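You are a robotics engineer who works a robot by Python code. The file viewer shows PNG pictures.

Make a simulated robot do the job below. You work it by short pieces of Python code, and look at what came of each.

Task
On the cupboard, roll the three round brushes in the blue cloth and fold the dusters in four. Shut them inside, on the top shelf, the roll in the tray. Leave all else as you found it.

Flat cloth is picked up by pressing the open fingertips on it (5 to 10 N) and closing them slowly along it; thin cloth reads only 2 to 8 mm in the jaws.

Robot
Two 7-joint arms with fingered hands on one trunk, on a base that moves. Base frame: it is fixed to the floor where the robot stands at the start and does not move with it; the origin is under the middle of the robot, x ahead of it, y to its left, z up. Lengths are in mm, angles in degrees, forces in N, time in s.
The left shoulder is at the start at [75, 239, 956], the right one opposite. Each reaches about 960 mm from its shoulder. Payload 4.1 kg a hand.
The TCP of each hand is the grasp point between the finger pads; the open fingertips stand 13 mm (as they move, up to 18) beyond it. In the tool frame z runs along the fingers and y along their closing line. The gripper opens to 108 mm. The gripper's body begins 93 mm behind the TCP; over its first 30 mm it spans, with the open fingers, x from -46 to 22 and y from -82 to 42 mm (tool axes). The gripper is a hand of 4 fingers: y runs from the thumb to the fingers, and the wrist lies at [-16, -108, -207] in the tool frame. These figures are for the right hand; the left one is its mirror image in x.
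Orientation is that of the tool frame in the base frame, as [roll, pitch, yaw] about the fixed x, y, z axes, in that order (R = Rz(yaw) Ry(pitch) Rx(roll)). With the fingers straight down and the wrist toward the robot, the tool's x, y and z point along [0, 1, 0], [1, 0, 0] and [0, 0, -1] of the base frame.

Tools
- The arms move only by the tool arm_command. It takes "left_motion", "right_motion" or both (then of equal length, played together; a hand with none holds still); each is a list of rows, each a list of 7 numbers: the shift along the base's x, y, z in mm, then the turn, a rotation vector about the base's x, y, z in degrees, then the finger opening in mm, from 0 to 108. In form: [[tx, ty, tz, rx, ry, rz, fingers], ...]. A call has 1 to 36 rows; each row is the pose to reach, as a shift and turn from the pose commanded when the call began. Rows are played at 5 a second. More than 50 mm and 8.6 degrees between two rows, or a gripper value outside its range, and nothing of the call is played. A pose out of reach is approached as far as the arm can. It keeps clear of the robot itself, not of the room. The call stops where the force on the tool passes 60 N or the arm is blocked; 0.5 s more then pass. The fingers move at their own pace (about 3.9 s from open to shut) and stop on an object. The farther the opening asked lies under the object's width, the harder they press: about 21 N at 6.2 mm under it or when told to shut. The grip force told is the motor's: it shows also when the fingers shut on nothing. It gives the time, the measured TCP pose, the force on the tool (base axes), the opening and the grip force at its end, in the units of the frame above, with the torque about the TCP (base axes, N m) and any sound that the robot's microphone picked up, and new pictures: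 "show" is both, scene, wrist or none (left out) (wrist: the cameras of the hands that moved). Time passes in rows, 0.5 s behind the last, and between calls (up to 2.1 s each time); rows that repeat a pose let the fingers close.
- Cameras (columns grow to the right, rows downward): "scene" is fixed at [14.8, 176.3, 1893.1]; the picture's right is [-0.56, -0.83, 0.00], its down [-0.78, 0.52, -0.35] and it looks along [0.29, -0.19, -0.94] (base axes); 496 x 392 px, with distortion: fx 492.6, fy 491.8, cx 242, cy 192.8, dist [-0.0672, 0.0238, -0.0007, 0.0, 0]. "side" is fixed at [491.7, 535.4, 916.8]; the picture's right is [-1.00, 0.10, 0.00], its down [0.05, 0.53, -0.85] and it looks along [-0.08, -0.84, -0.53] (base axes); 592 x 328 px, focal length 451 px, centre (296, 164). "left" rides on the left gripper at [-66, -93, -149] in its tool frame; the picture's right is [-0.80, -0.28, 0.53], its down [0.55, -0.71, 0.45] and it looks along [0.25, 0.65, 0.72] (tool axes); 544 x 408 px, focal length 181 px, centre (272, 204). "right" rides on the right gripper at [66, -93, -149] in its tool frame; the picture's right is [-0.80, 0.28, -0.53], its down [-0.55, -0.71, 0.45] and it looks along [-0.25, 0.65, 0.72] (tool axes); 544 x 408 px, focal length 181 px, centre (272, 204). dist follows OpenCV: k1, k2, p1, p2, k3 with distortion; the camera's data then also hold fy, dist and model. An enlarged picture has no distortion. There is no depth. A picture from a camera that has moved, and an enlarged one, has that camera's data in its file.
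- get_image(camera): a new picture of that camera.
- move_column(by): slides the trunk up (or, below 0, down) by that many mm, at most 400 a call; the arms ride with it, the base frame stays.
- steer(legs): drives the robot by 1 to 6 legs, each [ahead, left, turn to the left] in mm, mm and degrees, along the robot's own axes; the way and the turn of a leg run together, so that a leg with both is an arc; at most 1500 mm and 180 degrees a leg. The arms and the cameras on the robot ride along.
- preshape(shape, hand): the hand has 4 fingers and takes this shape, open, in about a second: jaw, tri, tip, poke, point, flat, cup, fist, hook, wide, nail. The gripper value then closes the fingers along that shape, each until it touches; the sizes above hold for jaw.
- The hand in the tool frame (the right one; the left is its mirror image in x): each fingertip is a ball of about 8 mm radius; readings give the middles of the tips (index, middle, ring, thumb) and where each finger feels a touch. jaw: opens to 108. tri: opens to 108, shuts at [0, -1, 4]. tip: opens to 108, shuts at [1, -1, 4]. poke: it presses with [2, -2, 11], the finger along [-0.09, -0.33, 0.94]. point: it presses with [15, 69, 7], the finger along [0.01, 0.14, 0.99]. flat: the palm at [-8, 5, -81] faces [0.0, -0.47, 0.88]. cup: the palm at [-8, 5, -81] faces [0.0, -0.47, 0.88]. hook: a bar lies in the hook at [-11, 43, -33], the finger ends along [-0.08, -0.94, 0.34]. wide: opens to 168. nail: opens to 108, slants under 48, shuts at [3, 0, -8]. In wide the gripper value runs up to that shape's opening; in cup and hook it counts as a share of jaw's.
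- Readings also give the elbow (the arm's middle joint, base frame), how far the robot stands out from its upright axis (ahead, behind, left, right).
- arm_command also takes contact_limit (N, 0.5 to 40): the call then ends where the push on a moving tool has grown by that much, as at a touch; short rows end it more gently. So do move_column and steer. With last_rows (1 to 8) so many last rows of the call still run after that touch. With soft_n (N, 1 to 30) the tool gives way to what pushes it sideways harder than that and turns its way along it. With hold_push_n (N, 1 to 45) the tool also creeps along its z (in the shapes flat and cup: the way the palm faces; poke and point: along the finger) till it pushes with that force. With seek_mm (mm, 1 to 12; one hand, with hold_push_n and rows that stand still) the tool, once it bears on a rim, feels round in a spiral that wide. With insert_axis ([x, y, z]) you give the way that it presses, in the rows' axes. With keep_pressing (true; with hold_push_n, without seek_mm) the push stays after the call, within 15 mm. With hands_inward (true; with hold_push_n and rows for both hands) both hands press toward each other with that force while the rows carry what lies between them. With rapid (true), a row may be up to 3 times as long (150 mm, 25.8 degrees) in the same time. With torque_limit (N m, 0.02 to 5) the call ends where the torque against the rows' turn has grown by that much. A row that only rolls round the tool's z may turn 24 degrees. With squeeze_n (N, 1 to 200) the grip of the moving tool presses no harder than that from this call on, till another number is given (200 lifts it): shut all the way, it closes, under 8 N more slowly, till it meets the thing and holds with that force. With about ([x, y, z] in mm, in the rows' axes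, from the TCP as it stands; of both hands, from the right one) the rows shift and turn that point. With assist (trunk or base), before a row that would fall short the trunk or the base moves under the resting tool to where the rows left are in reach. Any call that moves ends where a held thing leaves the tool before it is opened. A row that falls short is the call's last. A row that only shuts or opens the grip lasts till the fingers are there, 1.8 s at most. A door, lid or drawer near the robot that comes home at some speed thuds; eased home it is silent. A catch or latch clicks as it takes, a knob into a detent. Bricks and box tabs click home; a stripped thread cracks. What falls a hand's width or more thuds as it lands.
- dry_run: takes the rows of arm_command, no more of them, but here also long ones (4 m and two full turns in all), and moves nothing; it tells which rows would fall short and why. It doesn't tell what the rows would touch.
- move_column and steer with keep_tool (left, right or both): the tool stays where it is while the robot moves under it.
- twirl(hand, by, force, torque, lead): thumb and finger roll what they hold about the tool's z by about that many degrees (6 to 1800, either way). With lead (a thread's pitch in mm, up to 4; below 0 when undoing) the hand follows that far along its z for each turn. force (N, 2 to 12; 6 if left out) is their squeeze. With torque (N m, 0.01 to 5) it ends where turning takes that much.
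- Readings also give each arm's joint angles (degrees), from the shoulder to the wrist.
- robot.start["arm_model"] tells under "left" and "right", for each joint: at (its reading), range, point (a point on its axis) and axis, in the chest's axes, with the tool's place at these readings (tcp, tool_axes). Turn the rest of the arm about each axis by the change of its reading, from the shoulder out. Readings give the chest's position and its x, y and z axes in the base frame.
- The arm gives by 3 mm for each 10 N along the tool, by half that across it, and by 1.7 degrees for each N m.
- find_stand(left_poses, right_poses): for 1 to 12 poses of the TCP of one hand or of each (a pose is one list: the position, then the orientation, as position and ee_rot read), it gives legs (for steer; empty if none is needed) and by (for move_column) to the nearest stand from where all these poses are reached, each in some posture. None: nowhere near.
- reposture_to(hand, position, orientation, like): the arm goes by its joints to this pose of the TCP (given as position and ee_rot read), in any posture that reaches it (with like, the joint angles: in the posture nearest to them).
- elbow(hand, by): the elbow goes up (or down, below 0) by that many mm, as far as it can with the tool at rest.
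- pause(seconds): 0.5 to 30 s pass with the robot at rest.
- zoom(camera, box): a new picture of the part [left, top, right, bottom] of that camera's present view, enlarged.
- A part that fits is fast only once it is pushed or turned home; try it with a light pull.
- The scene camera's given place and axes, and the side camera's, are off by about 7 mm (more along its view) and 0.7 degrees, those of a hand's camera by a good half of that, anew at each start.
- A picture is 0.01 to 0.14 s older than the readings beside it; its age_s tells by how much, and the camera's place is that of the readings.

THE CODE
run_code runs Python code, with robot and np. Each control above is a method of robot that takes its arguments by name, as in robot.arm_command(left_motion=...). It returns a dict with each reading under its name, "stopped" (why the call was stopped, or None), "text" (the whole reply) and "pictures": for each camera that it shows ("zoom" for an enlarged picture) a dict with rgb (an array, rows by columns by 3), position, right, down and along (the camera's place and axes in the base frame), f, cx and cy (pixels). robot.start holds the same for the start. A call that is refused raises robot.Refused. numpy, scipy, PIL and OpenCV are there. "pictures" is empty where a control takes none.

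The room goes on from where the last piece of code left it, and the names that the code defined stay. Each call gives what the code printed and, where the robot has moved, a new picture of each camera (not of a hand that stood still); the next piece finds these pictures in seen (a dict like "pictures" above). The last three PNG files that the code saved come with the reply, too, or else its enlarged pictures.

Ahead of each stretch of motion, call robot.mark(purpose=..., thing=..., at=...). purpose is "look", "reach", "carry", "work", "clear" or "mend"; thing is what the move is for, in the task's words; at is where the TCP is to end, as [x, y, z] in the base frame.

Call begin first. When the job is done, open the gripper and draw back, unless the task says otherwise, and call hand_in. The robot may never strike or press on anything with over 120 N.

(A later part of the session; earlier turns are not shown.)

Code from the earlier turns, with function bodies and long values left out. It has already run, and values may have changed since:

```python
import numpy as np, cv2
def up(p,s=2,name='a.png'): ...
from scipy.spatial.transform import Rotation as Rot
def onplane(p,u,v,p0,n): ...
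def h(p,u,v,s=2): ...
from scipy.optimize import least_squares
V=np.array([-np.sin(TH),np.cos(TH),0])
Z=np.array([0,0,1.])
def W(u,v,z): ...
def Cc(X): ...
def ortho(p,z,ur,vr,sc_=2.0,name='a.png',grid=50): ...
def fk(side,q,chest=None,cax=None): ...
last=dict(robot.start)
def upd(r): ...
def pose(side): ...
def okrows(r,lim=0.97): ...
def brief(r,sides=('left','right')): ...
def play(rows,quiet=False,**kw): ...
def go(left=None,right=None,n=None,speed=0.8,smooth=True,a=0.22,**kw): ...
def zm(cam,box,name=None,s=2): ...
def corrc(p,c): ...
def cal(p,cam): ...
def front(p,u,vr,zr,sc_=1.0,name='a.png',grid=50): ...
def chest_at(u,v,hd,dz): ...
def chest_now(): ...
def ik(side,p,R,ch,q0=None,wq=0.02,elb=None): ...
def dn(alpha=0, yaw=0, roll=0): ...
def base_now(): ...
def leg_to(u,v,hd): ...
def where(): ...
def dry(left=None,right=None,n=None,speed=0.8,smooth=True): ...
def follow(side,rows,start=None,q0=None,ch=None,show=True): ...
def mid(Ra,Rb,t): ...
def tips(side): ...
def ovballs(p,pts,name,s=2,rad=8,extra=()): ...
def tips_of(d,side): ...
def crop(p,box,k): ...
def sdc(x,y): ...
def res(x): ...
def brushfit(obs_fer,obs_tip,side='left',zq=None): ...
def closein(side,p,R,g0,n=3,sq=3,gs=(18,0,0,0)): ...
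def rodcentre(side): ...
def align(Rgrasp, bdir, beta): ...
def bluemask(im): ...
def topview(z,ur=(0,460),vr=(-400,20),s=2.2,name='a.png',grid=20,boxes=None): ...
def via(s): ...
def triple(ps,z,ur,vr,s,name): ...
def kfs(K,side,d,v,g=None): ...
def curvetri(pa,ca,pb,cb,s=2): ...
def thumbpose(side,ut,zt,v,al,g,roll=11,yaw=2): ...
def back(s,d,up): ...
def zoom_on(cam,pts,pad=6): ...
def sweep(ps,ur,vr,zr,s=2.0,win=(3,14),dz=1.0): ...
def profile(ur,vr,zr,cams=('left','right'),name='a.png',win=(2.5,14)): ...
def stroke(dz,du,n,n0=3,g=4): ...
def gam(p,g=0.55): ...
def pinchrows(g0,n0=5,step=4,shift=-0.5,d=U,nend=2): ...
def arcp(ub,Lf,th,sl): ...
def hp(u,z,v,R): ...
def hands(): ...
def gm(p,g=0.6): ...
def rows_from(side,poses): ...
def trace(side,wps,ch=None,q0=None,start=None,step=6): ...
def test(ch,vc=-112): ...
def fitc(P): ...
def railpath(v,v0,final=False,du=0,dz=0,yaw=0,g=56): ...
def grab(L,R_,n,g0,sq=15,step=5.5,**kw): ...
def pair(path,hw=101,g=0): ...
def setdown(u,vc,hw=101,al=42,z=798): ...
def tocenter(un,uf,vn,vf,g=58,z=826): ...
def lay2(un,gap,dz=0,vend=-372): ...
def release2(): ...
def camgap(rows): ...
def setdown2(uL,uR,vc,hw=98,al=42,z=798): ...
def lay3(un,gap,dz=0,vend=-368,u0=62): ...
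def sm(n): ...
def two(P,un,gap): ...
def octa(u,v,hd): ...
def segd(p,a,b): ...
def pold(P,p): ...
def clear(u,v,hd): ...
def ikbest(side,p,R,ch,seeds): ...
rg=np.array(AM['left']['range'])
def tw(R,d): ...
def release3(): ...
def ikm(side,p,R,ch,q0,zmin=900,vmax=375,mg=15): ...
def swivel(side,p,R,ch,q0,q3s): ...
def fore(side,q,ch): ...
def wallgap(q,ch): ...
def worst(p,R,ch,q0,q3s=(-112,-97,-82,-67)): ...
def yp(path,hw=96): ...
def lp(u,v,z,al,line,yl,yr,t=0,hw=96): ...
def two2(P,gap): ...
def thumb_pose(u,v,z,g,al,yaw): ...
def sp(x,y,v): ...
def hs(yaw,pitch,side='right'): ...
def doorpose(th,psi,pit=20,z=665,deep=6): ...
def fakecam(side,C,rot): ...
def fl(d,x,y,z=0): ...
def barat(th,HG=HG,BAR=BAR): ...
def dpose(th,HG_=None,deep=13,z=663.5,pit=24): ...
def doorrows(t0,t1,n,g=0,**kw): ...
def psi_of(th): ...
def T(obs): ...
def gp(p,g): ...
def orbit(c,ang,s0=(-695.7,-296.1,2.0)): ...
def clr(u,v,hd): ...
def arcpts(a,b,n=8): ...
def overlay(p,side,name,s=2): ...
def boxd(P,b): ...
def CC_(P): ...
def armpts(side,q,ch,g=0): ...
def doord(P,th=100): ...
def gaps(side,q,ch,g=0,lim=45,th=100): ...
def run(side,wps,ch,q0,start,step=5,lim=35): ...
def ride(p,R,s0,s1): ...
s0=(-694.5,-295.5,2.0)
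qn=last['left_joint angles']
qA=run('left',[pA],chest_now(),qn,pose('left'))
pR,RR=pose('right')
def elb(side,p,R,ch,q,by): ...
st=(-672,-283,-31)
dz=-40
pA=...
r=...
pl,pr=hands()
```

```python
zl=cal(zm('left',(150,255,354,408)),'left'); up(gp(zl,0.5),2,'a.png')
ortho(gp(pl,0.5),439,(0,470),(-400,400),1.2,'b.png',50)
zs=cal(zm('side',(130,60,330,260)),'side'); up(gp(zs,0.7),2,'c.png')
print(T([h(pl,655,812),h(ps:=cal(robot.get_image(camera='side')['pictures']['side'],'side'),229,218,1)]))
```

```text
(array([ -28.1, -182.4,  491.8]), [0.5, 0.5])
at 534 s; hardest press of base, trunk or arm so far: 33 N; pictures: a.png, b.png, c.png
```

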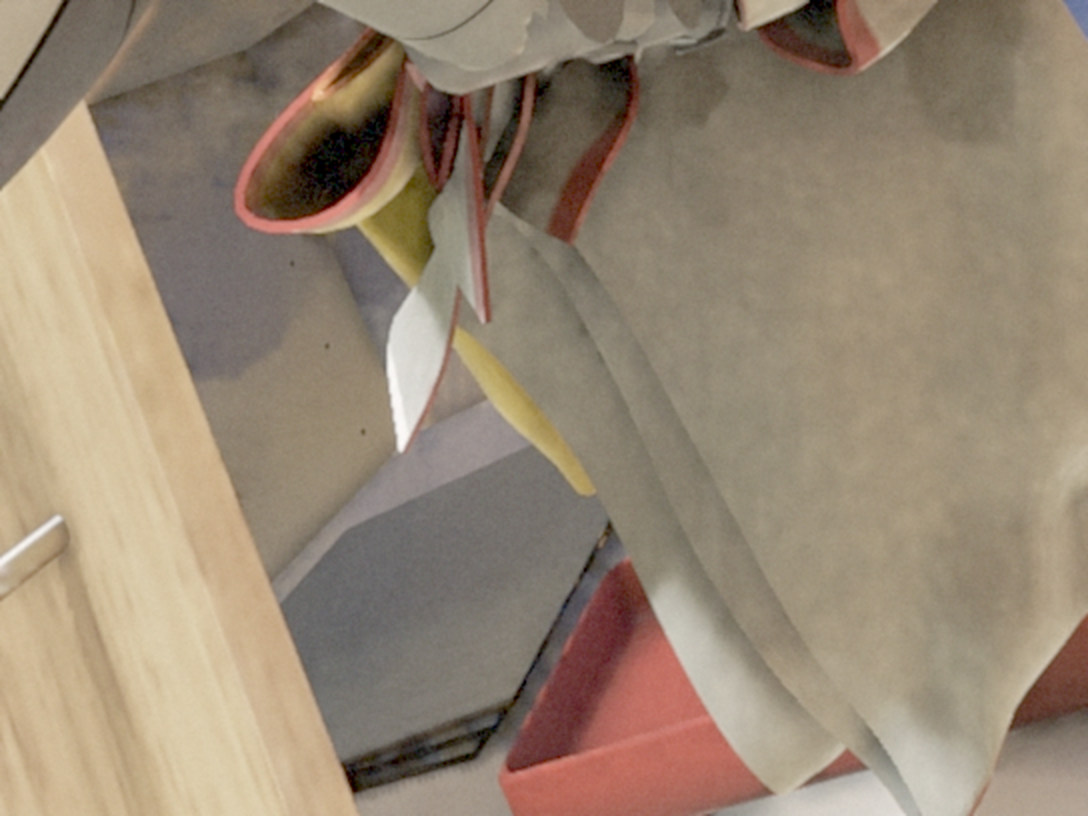

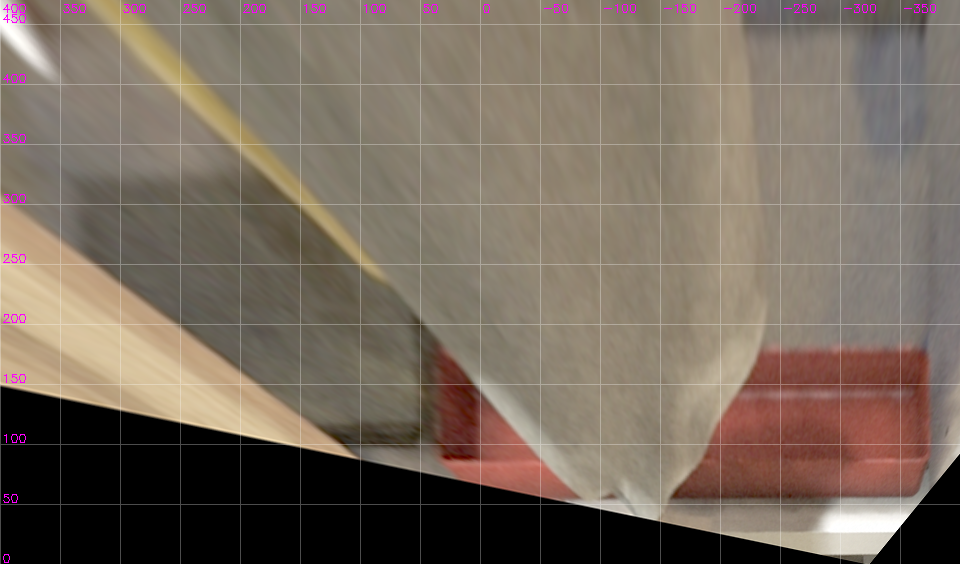

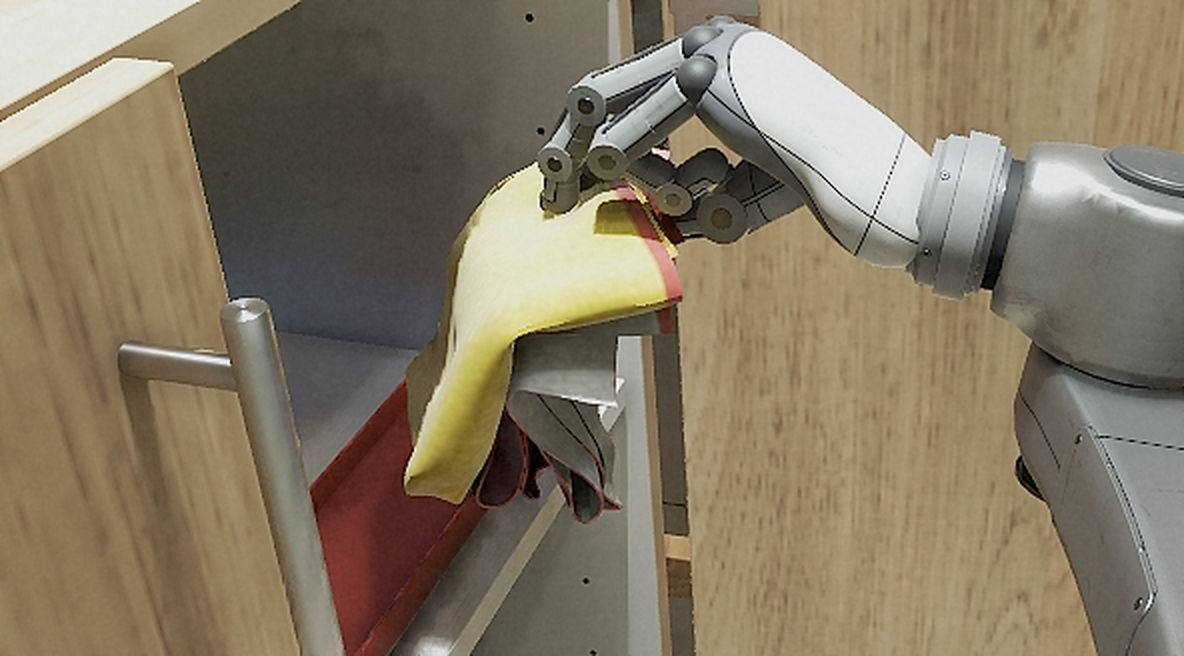

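```python
Win=[(W(140,-232,645),dn(62,5),0),(W(290,-234,632),dn(62,5),0),(W(348,-234,606),dn(61,6),0)]
Wlay=[(W(303,-238,578),dn(59,6),0),(W(265,-240,535),dn(49,5),0),(W(238,-240,493),dn(39,4),0),(W(222,-240,466),dn(33,3),0)]
q=run('left',Win+Wlay+[(W(180,-240,510),dn(33,3),30)],chest_now(),last['left_joint angles'],pose('left'),lim=45)
dry(Win+Wlay)
```

```text
[ 140. -232.  645.] [ 13.  46. -33.  94. -58. -68. 104.] e 0 el [-262.   51.  659.] wr [ -94. -236.  647.] {'hand-top': 34, 'cam-rdoor': 36}
   [ 290. -234.  632.] [ 30.  44. -36.  60. -60. -52. 120.] e 0 el [-191.  -23.  693.] wr [  56. -238.  634.] {'cam-rdoor': 33, 'cam-rwall': 32, 'hand-top': 37}
   [ 348. -234.  606.] [ 41.  39. -42.  35. -67. -45. 136.] e 0 el [-161.  -87.  714.] wr [ 114. -242.  612.] {'cam-rwall': 30}
   [ 303. -238.  578.] [ 33.  40. -39.  48. -63. -50. 127.] e 0 el [-187.  -57.  686.] wr [  69. -246.  592.] {'cam-rwall': 26, 'housing-tray': 23, 'fore-tray': 37, 'housing-shelf': 43}
   [ 265. -240.  535.] [ 27.  40. -37.  58. -51. -49. 115.] e 0 el [-210.  -34.  667.] wr [  37. -244.  589.] {'housing-tray': 17, 'cam-rwall': 26, 'fore-tray': 30, 'housing-shelf': 35}
   [ 238. -240.  493.] [ 25.  39. -36.  63. -39. -48. 105.] e 0 el [-223.  -24.  657.] wr [  23. -239.  586.] {'housing-tray': 18, 'cam-rwall': 27, 'fore-tray': 31, 'housing-shelf': 32, 'fore-shelf': 44, 'hand-tray': 37, 'thumb-shelf': 35, 'thumb-tray': 40}
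   [ 222. -240.  466.] [ 24.  40. -37.  65. -32. -47. 100.] e 0 el [-228.  -20.  654.] wr [  18. -235.  581.] {'housing-tray': 25, 'thumb-shelf': 8, 'cam-rwall': 31, 'housing-shelf': 29, 'hand-tray': 20, 'thumb-tray': 15, 'fore-tray': 38, 'fingers-shelf': 19, 'flange-tray': 33, 'fore-shelf': 44, 'hand-shelf': 40}
   [ 180. -240.  510.] [ 19.  43. -35.  83. -27. -57.  93.] e 0 el [-242.   18.  658.] wr [ -24. -235.  625.] {'thumb-shelf': 9, 'thumb-tray': 13, 'hand-tray': 28, 'cam-rwall': 33, 'fingers-shelf': 35, 'housing-shelf': 40, 'flange-tray': 42, 'housing-tray': 44, 'cam-rdoor': 40}
17 rows: every row is in reach
at 534 s; hardest press of base, trunk or arm so far: 33 N; pictures: scene, side
```

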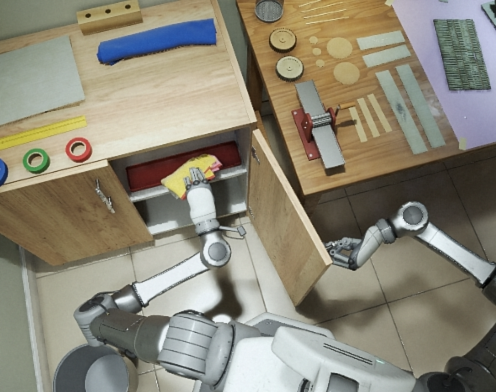

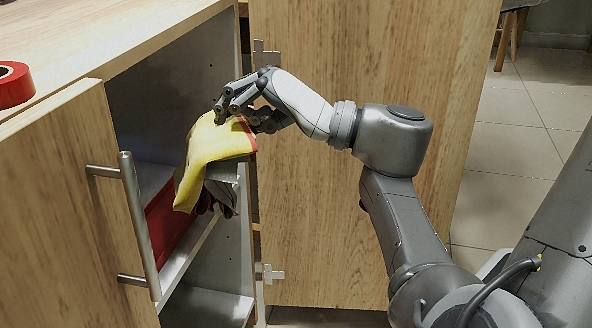

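```python
Win=[(W(140,-226,645),dn(62,5),0),(W(290,-228,632),dn(62,5),0),(W(348,-228,606),dn(61,6),0)]
r=go(left=Win,speed=0.4)
print(gaps('left',last['left_joint angles'],chest_now(),0,60))
pl,pr=hands(); up(gp(pl,0.6),2,'a.png')
```

```text
t 539.7 stopped None
left C [ 347.3 -229.2  605.3] rot [119.1, 0.0, 76.2] F [-2.3, 1.2, -2.5] w 0.0 gf 19.6 q [39.2, 39.5, -39.5, 37.1, -67.9, -44.9, 134.5] elb [-165.7  -79.5  711. ]
  | right_touch: [[10.7, 6.9, -12.5], [-5.3, 6.5, -16.4], [-31.8, 3.9, -38.4], -]
  | left joints allow a turn about the tool's z of: [80.0, -60.0]
  | hardest press of base, trunk or arm so far: 33 N
  | stops so far: 5
[(35, 'cam', 'rwall'), (48, 'housing', 'tray')]
at 540 s; hardest press of base, trunk or arm so far: 33 N; pictures: scene, left, side, a.png
```

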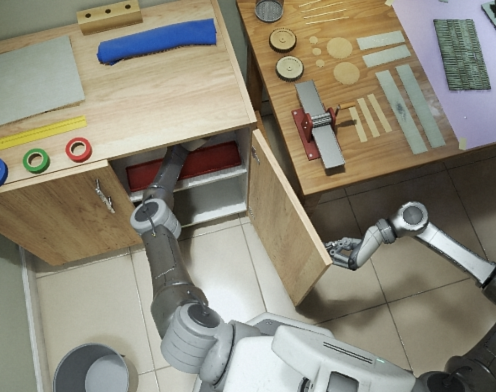

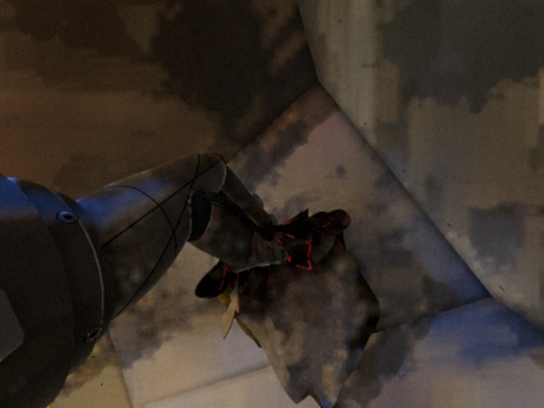

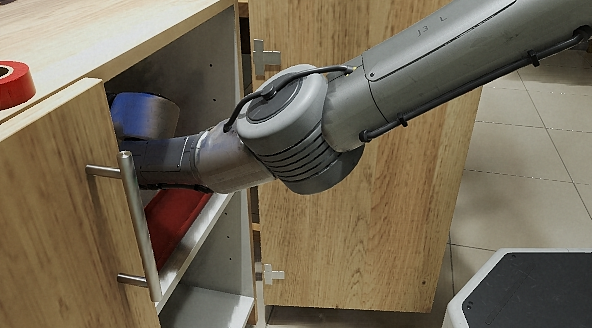

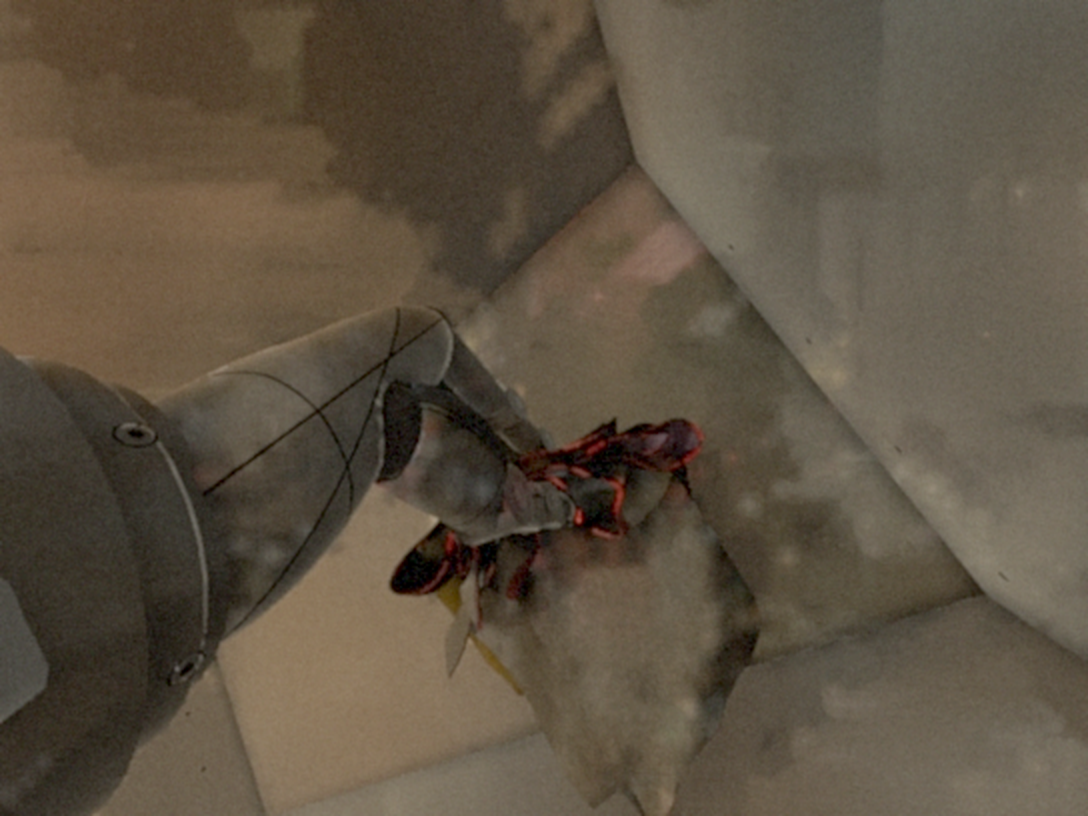

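```python
print(Cc(onplane(*h(pl,980,595),W(0,0,439),Z)),Cc(onplane(*h(pl,760,662),W(0,0,439),Z)))
Wlay=[(W(338,-229,591),dn(61,6),0),(W(300,-232,572),dn(58,6),0),(W(268,-234,537),dn(49,5),0)]
r=go(left=Wlay,n=10)
print(gaps('left',last['left_joint angles'],chest_now(),0,60))
pl,pr=hands(); up(gp(pl,0.6),2,'a.png')
```

```text
[ 436.3 -369.   439. ] [ 436.9 -252.1  439. ]
t 542.6 stopped None
left C [ 267.4 -234.   537.3] rot [130.8, 0.1, 74.8] F [-3.1, 1.8, -3.0] w 0.0 gf 19.6 q [26.7, 40.1, -35.4, 59.1, -52.0, -47.7, 114.4] elb [-212.9  -28.5  667. ]
  | right_touch: [[10.9, 6.9, -12.4], [-6.2, 4.9, -16.0], [-32.2, 3.8, -37.8], [2.2, -1.8, -4.1]]
  | left joints allow a turn about the tool's z of: [60.0, -120.0]
  | hardest press of base, trunk or arm so far: 33 N
  | stops so far: 5
[(20, 'housing', 'tray'), (33, 'fore', 'tray'), (34, 'cam', 'rwall'), (39, 'housing', 'shelf'), (49, 'fore', 'shelf')]
at 543 s; hardest press of base, trunk or arm so far: 33 N; pictures: scene, left, side, a.png
```

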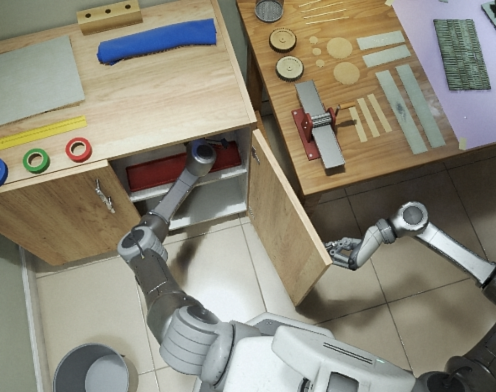

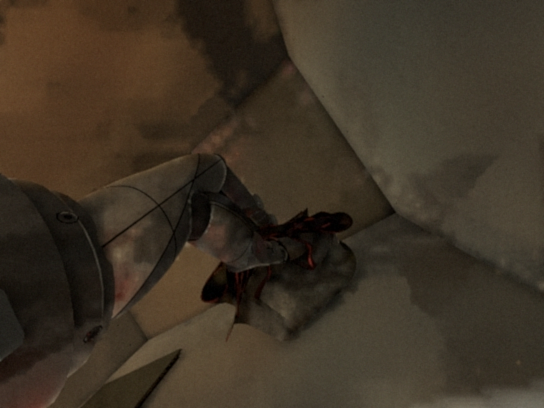

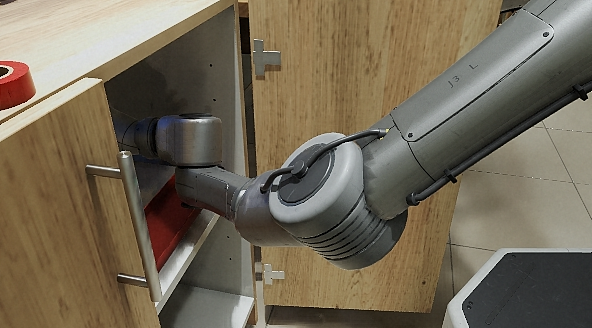

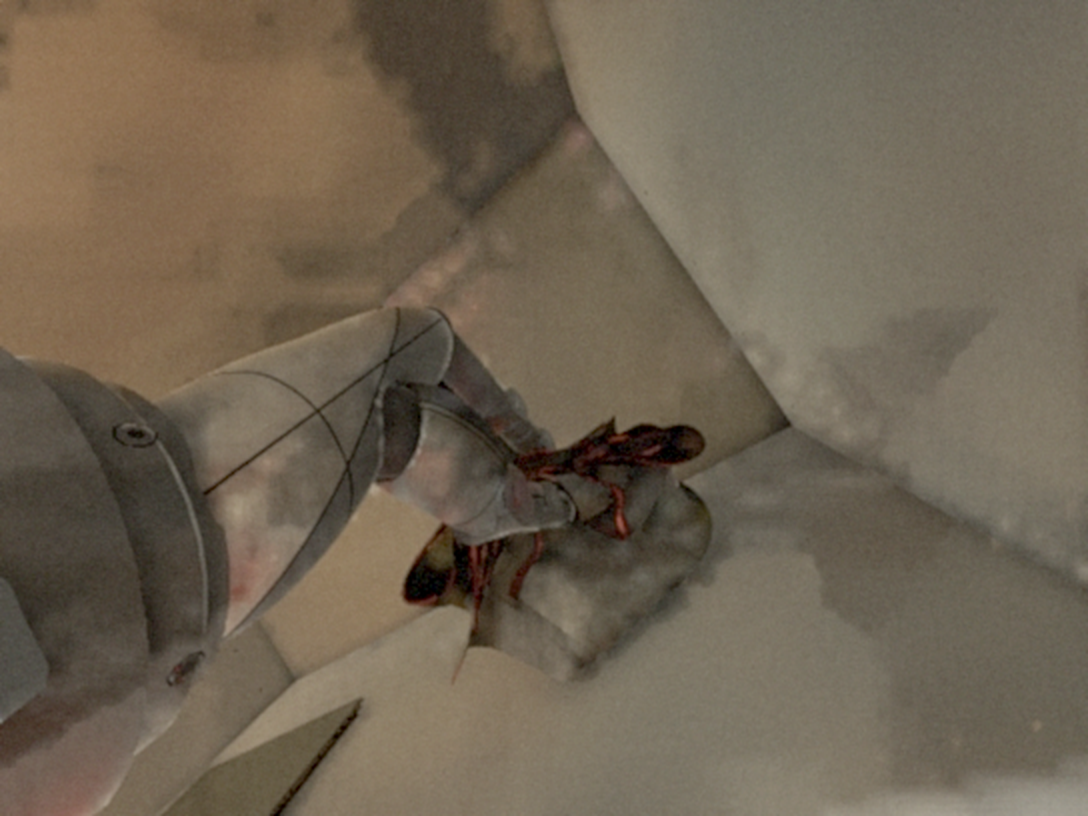

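```python
print([Cc(onplane(*h(pl,x,y),W(0,0,439),Z)).round() for x,y in[(575,680),(650,615),(708,555)]])
Wlay=[(W(240,-236,494),dn(39,4),0),(W(222,-237,465),dn(33,3),0)]
r=go(left=Wlay,n=8,contact_limit=8)
print(gaps('left',last['left_joint angles'],chest_now(),0,60))
pl,pr=hands(); up(gp(pl,0.6),2,'a.png'); zl=cal(zm('left',(170,170,400,342)),'left'); up(gp(zl,0.5),2,'b.png')
```

```text
[array([ 252., -192.,  439.]), array([ 278., -236.,  439.]), array([ 309., -275.,  439.])]
t 547.0 stopped stopped in row 8 (left hand): the force on the tool changed by as much as was asked; the commanded pose now lies on the row's line, as far along as the tool got
left C [ 223.4 -237.2  469.6] rot [146.4, -0.4, 73.3] F [0.0, -1.3, 3.4] w 0.0 gf 19.7 q [22.9, 39.3, -35.5, 66.2, -32.7, -47.1, 98.4] elb [-231.9  -17.3  652. ]
  | right_touch: [[10.8, 9.1, -12.4], [-6.4, 6.0, -15.8], [-31.7, 3.2, -38.0], -]
  | left joints allow a turn about the tool's z of: [150.0, -120.0]
  | hardest press of base, trunk or arm so far: 33 N
  | stops so far: 5
  | stopped in row 8 (left hand): the force on the tool changed by as much as was asked; the commanded pose now lies on the row's line, as far along as the tool got
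[(13, 'thumb', 'shelf'), (19, 'thumb', 'tray'), (24, 'fingers', 'shelf'), (24, 'hand', 'tray'), (31, 'housing', 'shelf'), (34, 'housing', 'tray'), (35, 'cam', 'rwall'), (37, 'flange', 'tray'), (43, 'fore', 'tray'), (44, 'hand', 'shelf'), (46, 'fore', 'shelf'), (57, 'flange', 'shelf'), (59, 'cam', 'tray')]
at 547 s; hardest press of base, trunk or arm so far: 33 N; pictures: scene, left, side, a.png, b.png
```

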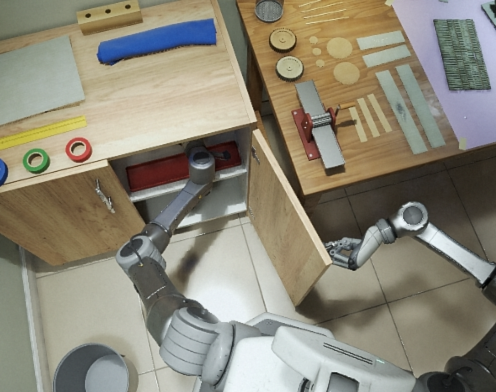

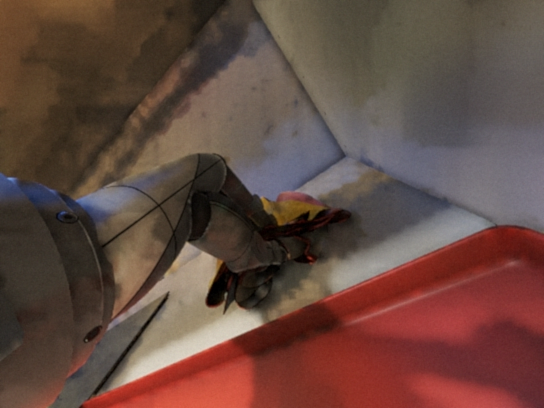

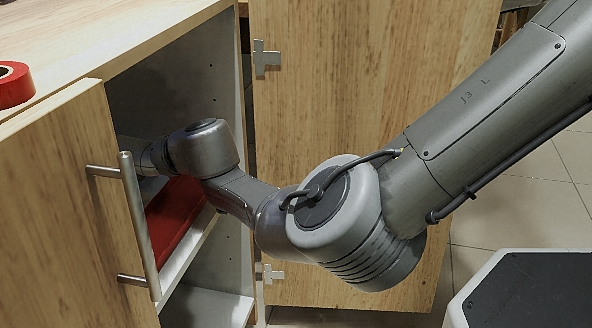

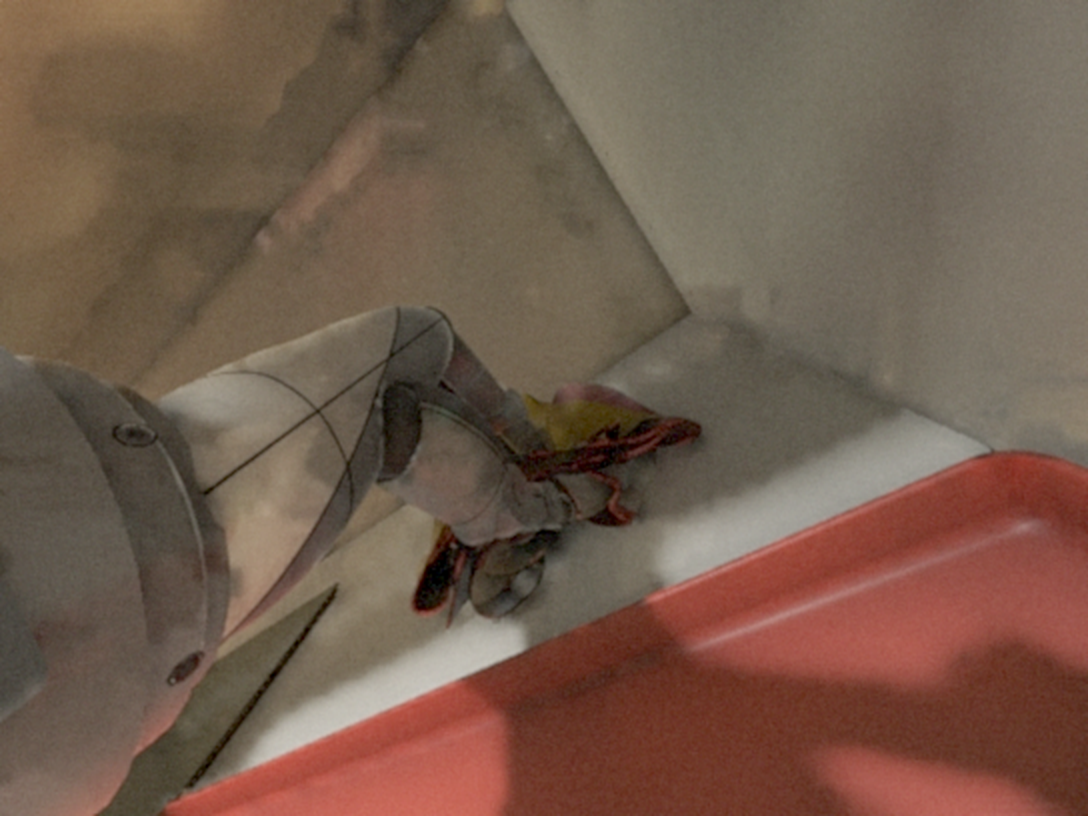

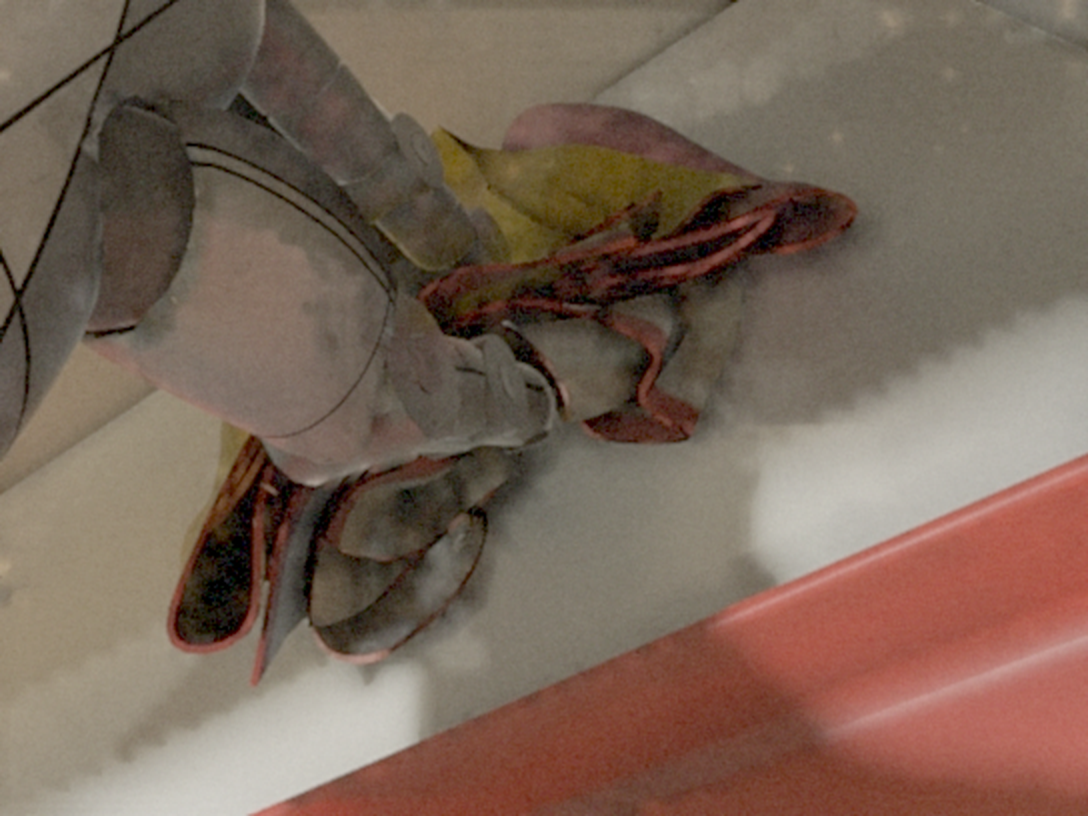

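```python
def avgzoom(cam,box,n=6,g=0.55,name='a.png',lo=1,hi=99.7):
    ps_=[cal(zm(cam,box),cam) for _ in range(n)]; A=np.mean([p['rgb'].astype(float) for p in ps_],0)
    a,b=np.percentile(A,[lo,hi]); A=np.clip((A-a)/(b-a),0,1)**g; q=dict(ps_[0]); q['rgb']=(A*255).astype(np.uint8)
    if name: up(q,2,name)
    return q
zl=avgzoom('left',(195,240,315,330),name='a.png',g=0.8,hi=90)
print([Cc(onplane(*h(pl,x,y),W(0,0,441),Z)).round() for x,y in[(490,617),(542,565),(625,525),(428,612),(448,625),(700,435)]])
zs=avgzoom('side',(100,100,240,240),name='b.png',g=0.7)
```

```text
[array([ 178., -192.,  441.]), array([ 195., -220.,  441.]), array([ 193., -267.,  441.]), array([ 203., -135.,  441.]), array([ 186., -160.,  441.]), array([ 229., -314.,  441.])]
at 547 s; hardest press of base, trunk or arm so far: 33 N; pictures: a.png, b.png
```

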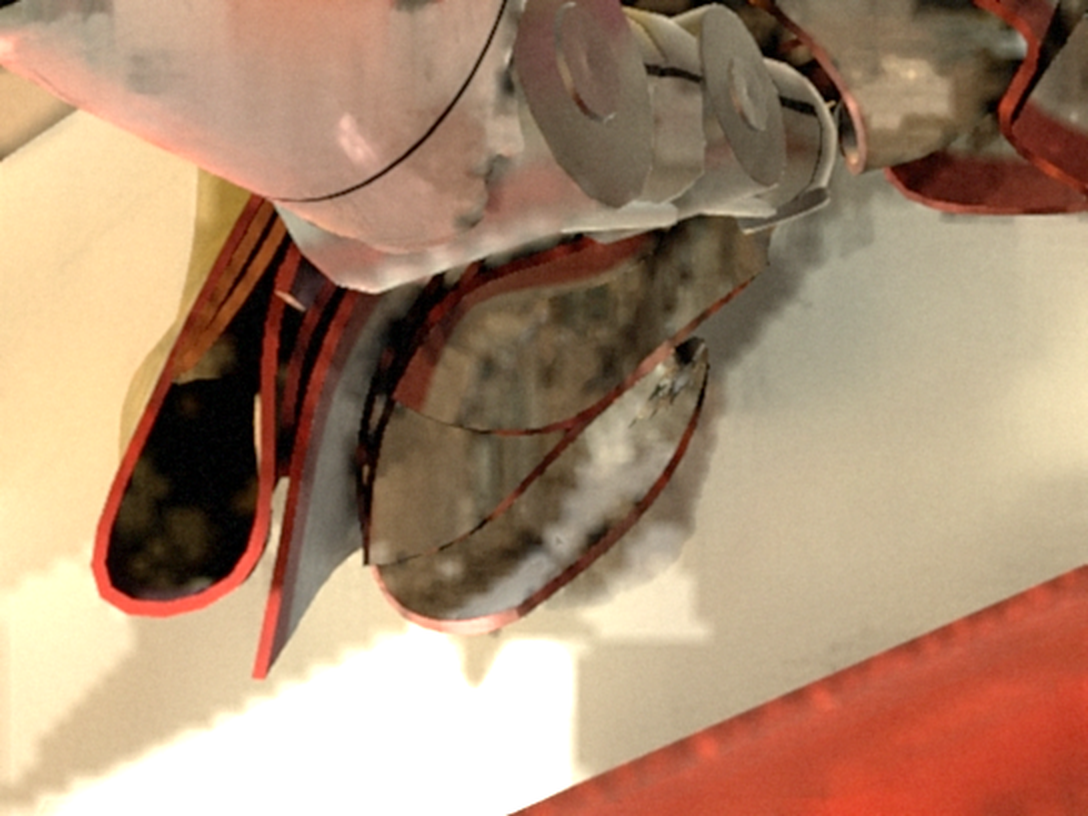

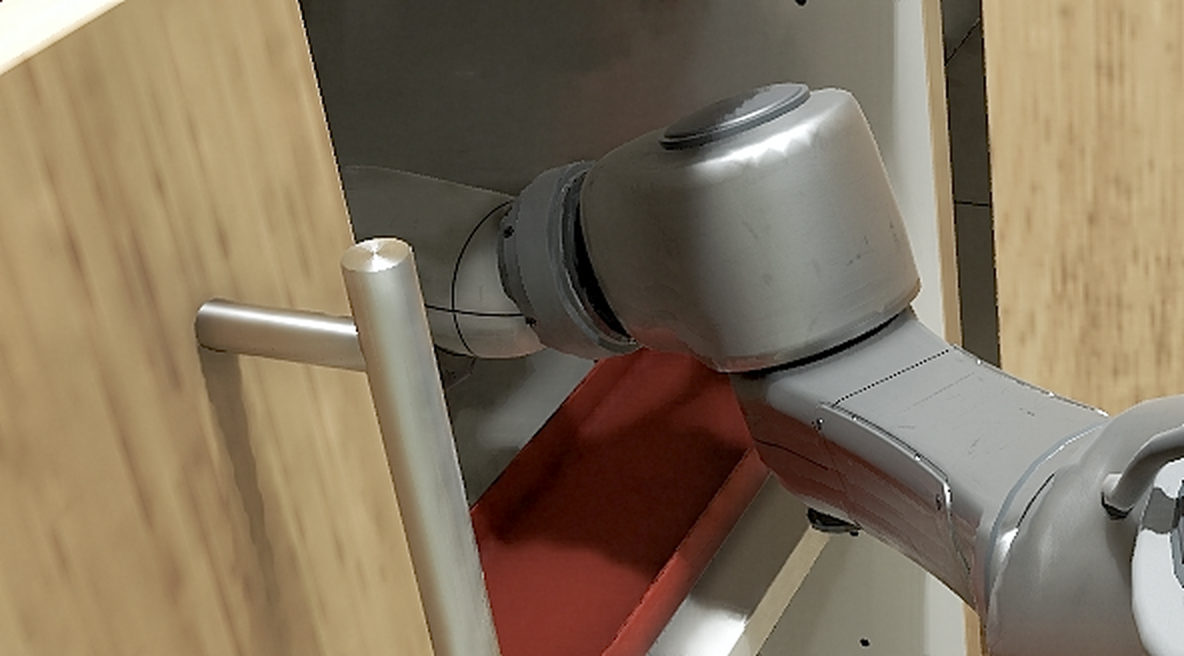

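```python
W1=[(W(210,-235,530),dn(47,3),0),(W(180,-230,594),dn(70,2),0)]
W2=[(W(140,-230,586),dn(74,2),0),(W(95,-232,568),dn(74,2),0),(W(85,-232,545),dn(72,2),0)]
W3=[(W(110,-232,522),dn(66,2),0),(W(170,-232,508),dn(52,2),0),(W(240,-232,492),dn(40,2),0),(W(222,-234,470),dn(33,2),0)]
q=run('left',W1+W2+W3,chest_now(),last['left_joint angles'],pose('left'),lim=32)
```

```text
[ 210. -235.  530.] [ 19.  41. -34.  73. -49. -52. 108.] e 0 el [-243.    6.  650.] wr [ -16. -231.  592.] {'thumb-shelf': 23, 'thumb-tray': 24, 'hand-tray': 30}
   [ 180. -230.  594.] [ 17.  44. -37.  74. -74. -63. 126.] e 0 el [-251.   28.  654.] wr [ -52. -222.  563.] {}
   [ 140. -230.  586.] [ 13.  43. -38.  76. -79. -69. 127.] e 0 el [-270.   36.  643.] wr [ -89. -222.  539.] {}
   [  95. -232.  568.] [  9.  42. -39.  80. -82. -73. 126.] e 0 el [-295.   45.  631.] wr [-134. -224.  521.] {}
   [  85. -232.  545.] [  8.  41. -40.  79. -81. -73. 127.] e 0 el [-303.   43.  624.] wr [-146. -224.  506.] {}
   [ 110. -232.  522.] [ 10.  40. -39.  76. -76. -68. 126.] e 0 el [-295.   35.  625.] wr [-124. -224.  507.] {'thumb-tray': 26}
   [ 170. -232.  508.] [ 15.  41. -37.  74. -59. -56. 117.] e 0 el [-266.   22.  639.] wr [ -60. -224.  550.] {'thumb-tray': 24, 'hand-tray': 27}
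   [ 240. -232.  492.] [ 24.  41. -37.  63. -42. -45. 107.] e 0 el [-224.  -13.  659.] wr [  24. -223.  581.] {'thumb-tray': 26, 'hand-tray': 31, 'housing-shelf': 25, 'housing-tray': 19}
   [ 222. -234.  470.] [ 23.  41. -37.  67. -31. -46.  99.] e 0 el [-227.   -9.  658.] wr [  18. -225.  585.] {'housing-tray': 22, 'housing-shelf': 28, 'thumb-shelf': 12, 'hand-tray': 24, 'thumb-tray': 18, 'fingers-shelf': 23}
at 547 s; hardest press of base, trunk or arm so far: 33 N; pictures: none, as the robot has not moved
```

```python
robot.mark(purpose='mend',thing='tucked corner of the white duster: lay the stack again',at=W(222,-234,470).round().tolist())
r=go(left=W1,n=10)
pl,pr=hands(); up(gp(pl,0.6),2,'a.png'); zs=avgzoom('side',(100,80,300,260),name='b.png',g=0.7,n=3); zc=avgzoom('scene',(115,115,265,235),name='c.png',g=0.6,n=3)
```

```text
t 549.7 stopped None
left C [ 180.  -229.9  590.8] rot [110.6, 0.2, 72.0] F [0.9, -0.6, -0.9] w 0.0 gf 19.9 q [16.0, 43.1, -35.0, 73.8, -74.8, -62.2, 125.5] elb [-256.8   28.   651. ]
  | right_touch: [[11.1, 8.0, -13.0], [-7.0, 6.2, -16.4], [-31.6, 4.0, -38.7], -]
  | left joints allow a turn about the tool's z of: [340.0, -290.0]
  | hardest press of base, trunk or arm so far: 33 N
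  | stops so far: 5
at 550 s; hardest press of base, trunk or arm so far: 33 N; pictures: scene, left, side, a.png, b.png, c.png
```

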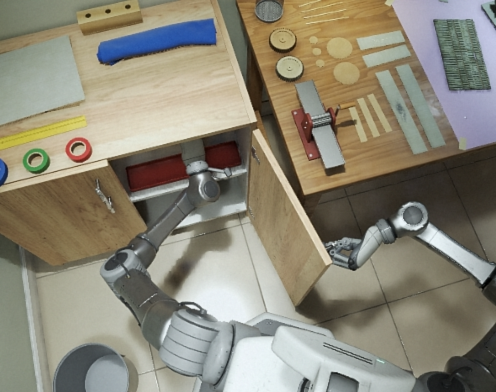

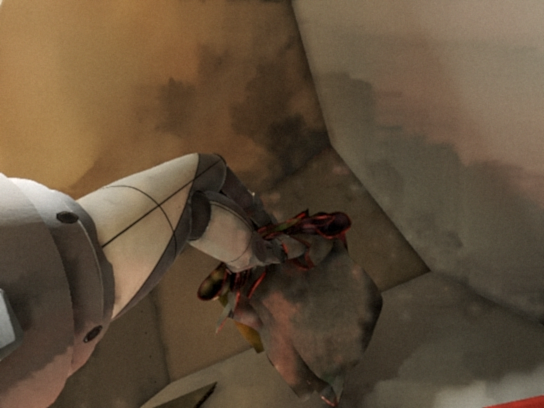

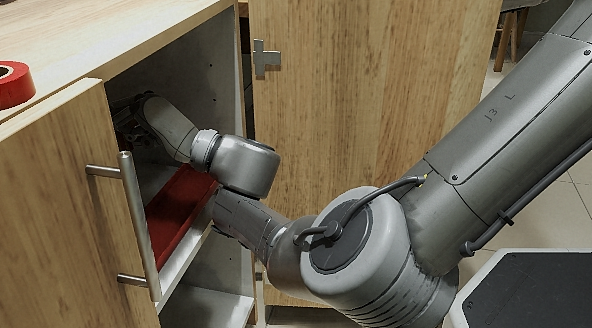

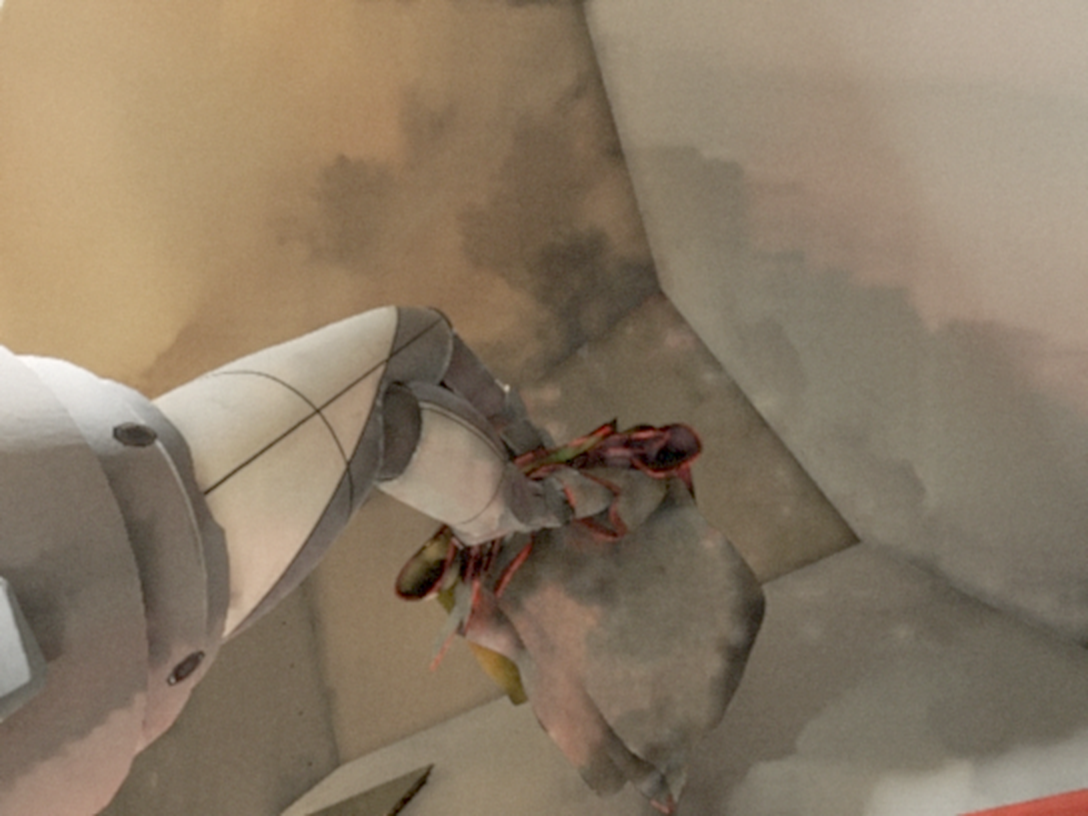

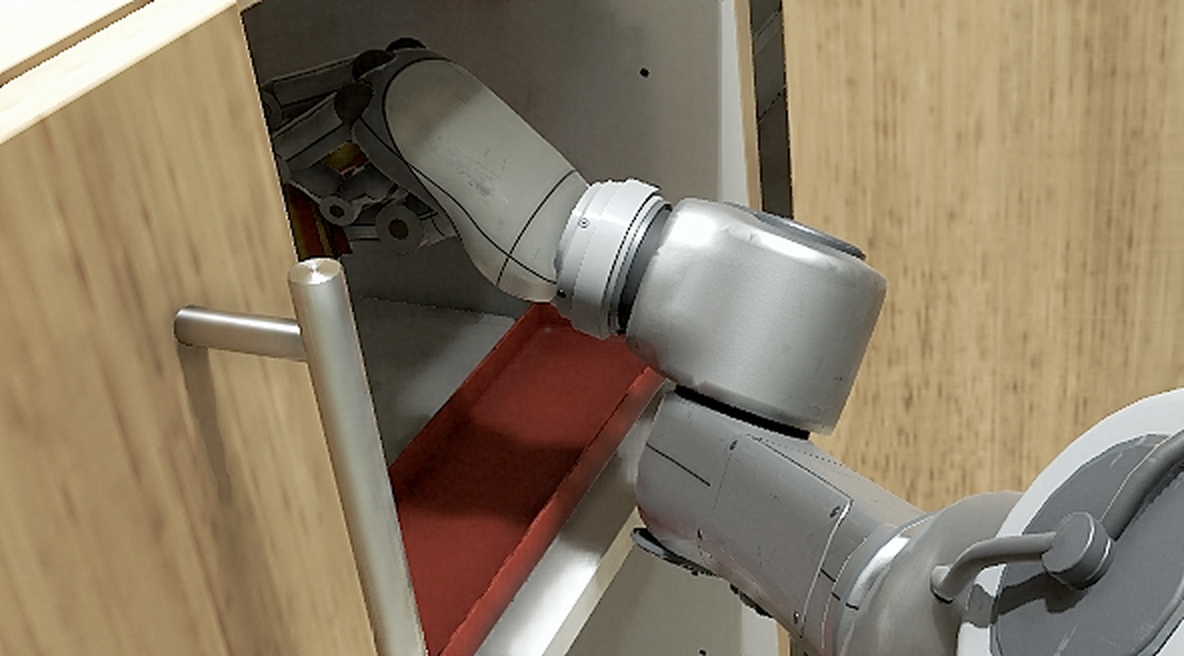

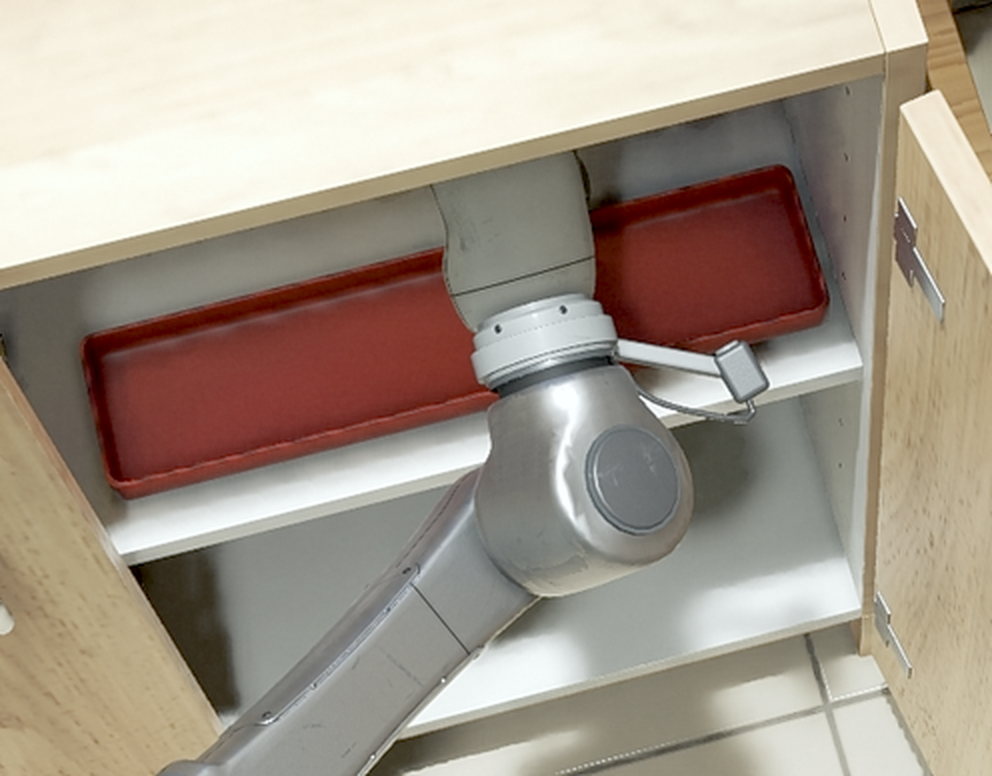

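```python
for x,y in[(668,812),(600,795),(715,725),(765,600)]:
    print((x,y),Cc(onplane(*h(pl,x,y),W(0,0,440),Z)).round(),[Cc(onplane(*h(pl,x,y),W(0,v,0),V)).round() for v in(-190,-205,-220,-250)])
zl=avgzoom('left',(230,270,414,408),name='a.png',g=0.8,n=5)
```

```text
(668, 812) [ 192. -207.  440.] [array([ 225., -190.,  420.]), array([ 197., -205.,  438.]), array([ 168., -220.,  455.]), array([ 110., -250.,  489.])]
(600, 795) [ 215. -164.  440.] [array([ 176., -190.,  460.]), array([ 154., -205.,  472.]), array([ 132., -220.,  484.]), array([  87., -250.,  508.])]
(715, 725) [ 241. -229.  440.] [array([ 361., -190.,  383.]), array([ 315., -205.,  405.]), array([ 268., -220.,  427.]), array([ 175., -250.,  471.])]
(765, 600) [ 391. -275.  440.] [array([1485., -190.,  123.]), array([1291., -205.,  180.]), array([1097., -220.,  236.]), array([ 709., -250.,  348.])]
at 550 s; hardest press of base, trunk or arm so far: 33 N; pictures: a.png
```

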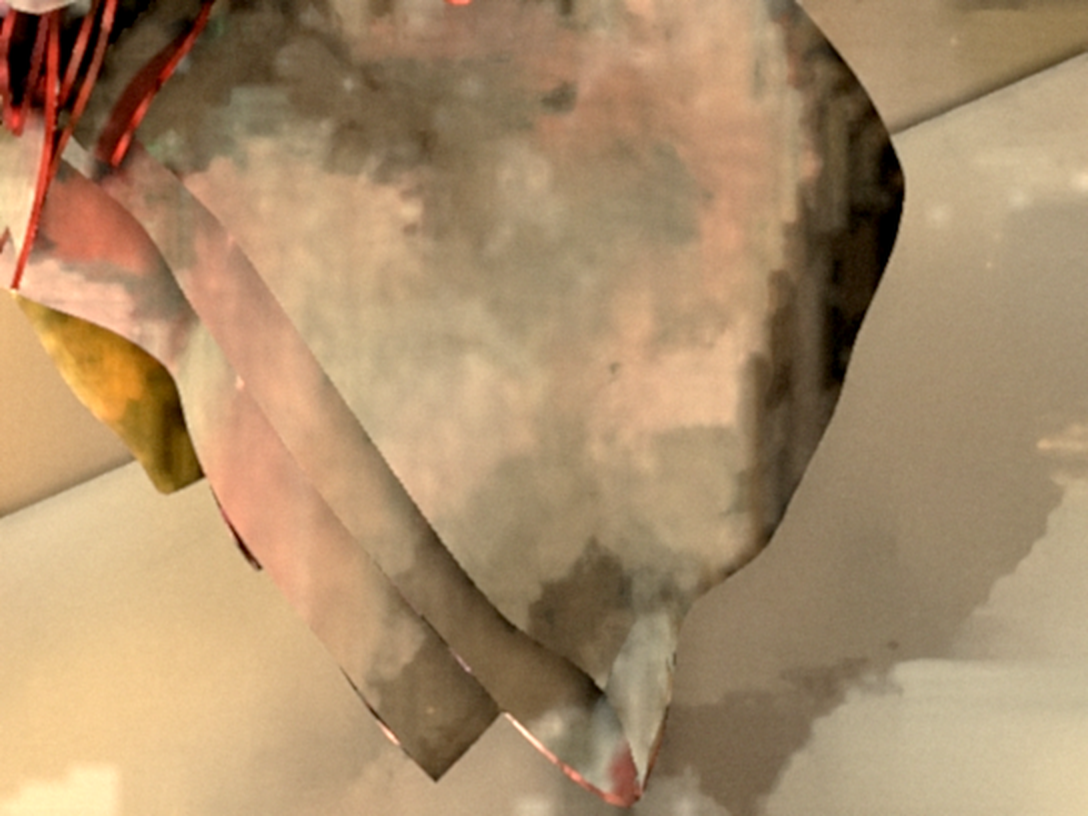

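```python
W2=[(W(135,-230,588),dn(74,2),0),(W(98,-232,573),dn(74,2),0),(W(86,-232,547),dn(72,2),0)]
r=go(left=W2,n=11)
pl,pr=hands(); up(gp(pl,0.6),2,'a.png'); zs=avgzoom('side',(100,100,300,280),name='b.png',g=0.6,n=3); zc=avgzoom('scene',(115,115,265,235),name='c.png',g=0.6,n=3)
```

```text
t 553.0 stopped None
left C [  85.9 -231.1  548.1] rot [107.5, 0.0, 71.9] F [0.3, -0.2, 1.1] w 0.0 gf 19.4 q [7.3, 39.9, -37.4, 79.5, -83.4, -71.5, 126.6] elb [-310.3   43.7  622. ]
  | right_touch: [[11.4, 8.5, -12.0], [-6.0, 6.1, -16.0], [-32.6, 3.7, -38.0], -]
  | left joints allow a turn about the tool's z of: [300.0, -120.0]
  | hardest press of base, trunk or arm so far: 33 N
  | stops so far: 5
at 553 s; hardest press of base, trunk or arm so far: 33 N; pictures: scene, left, side, a.png, b.png, c.png
```

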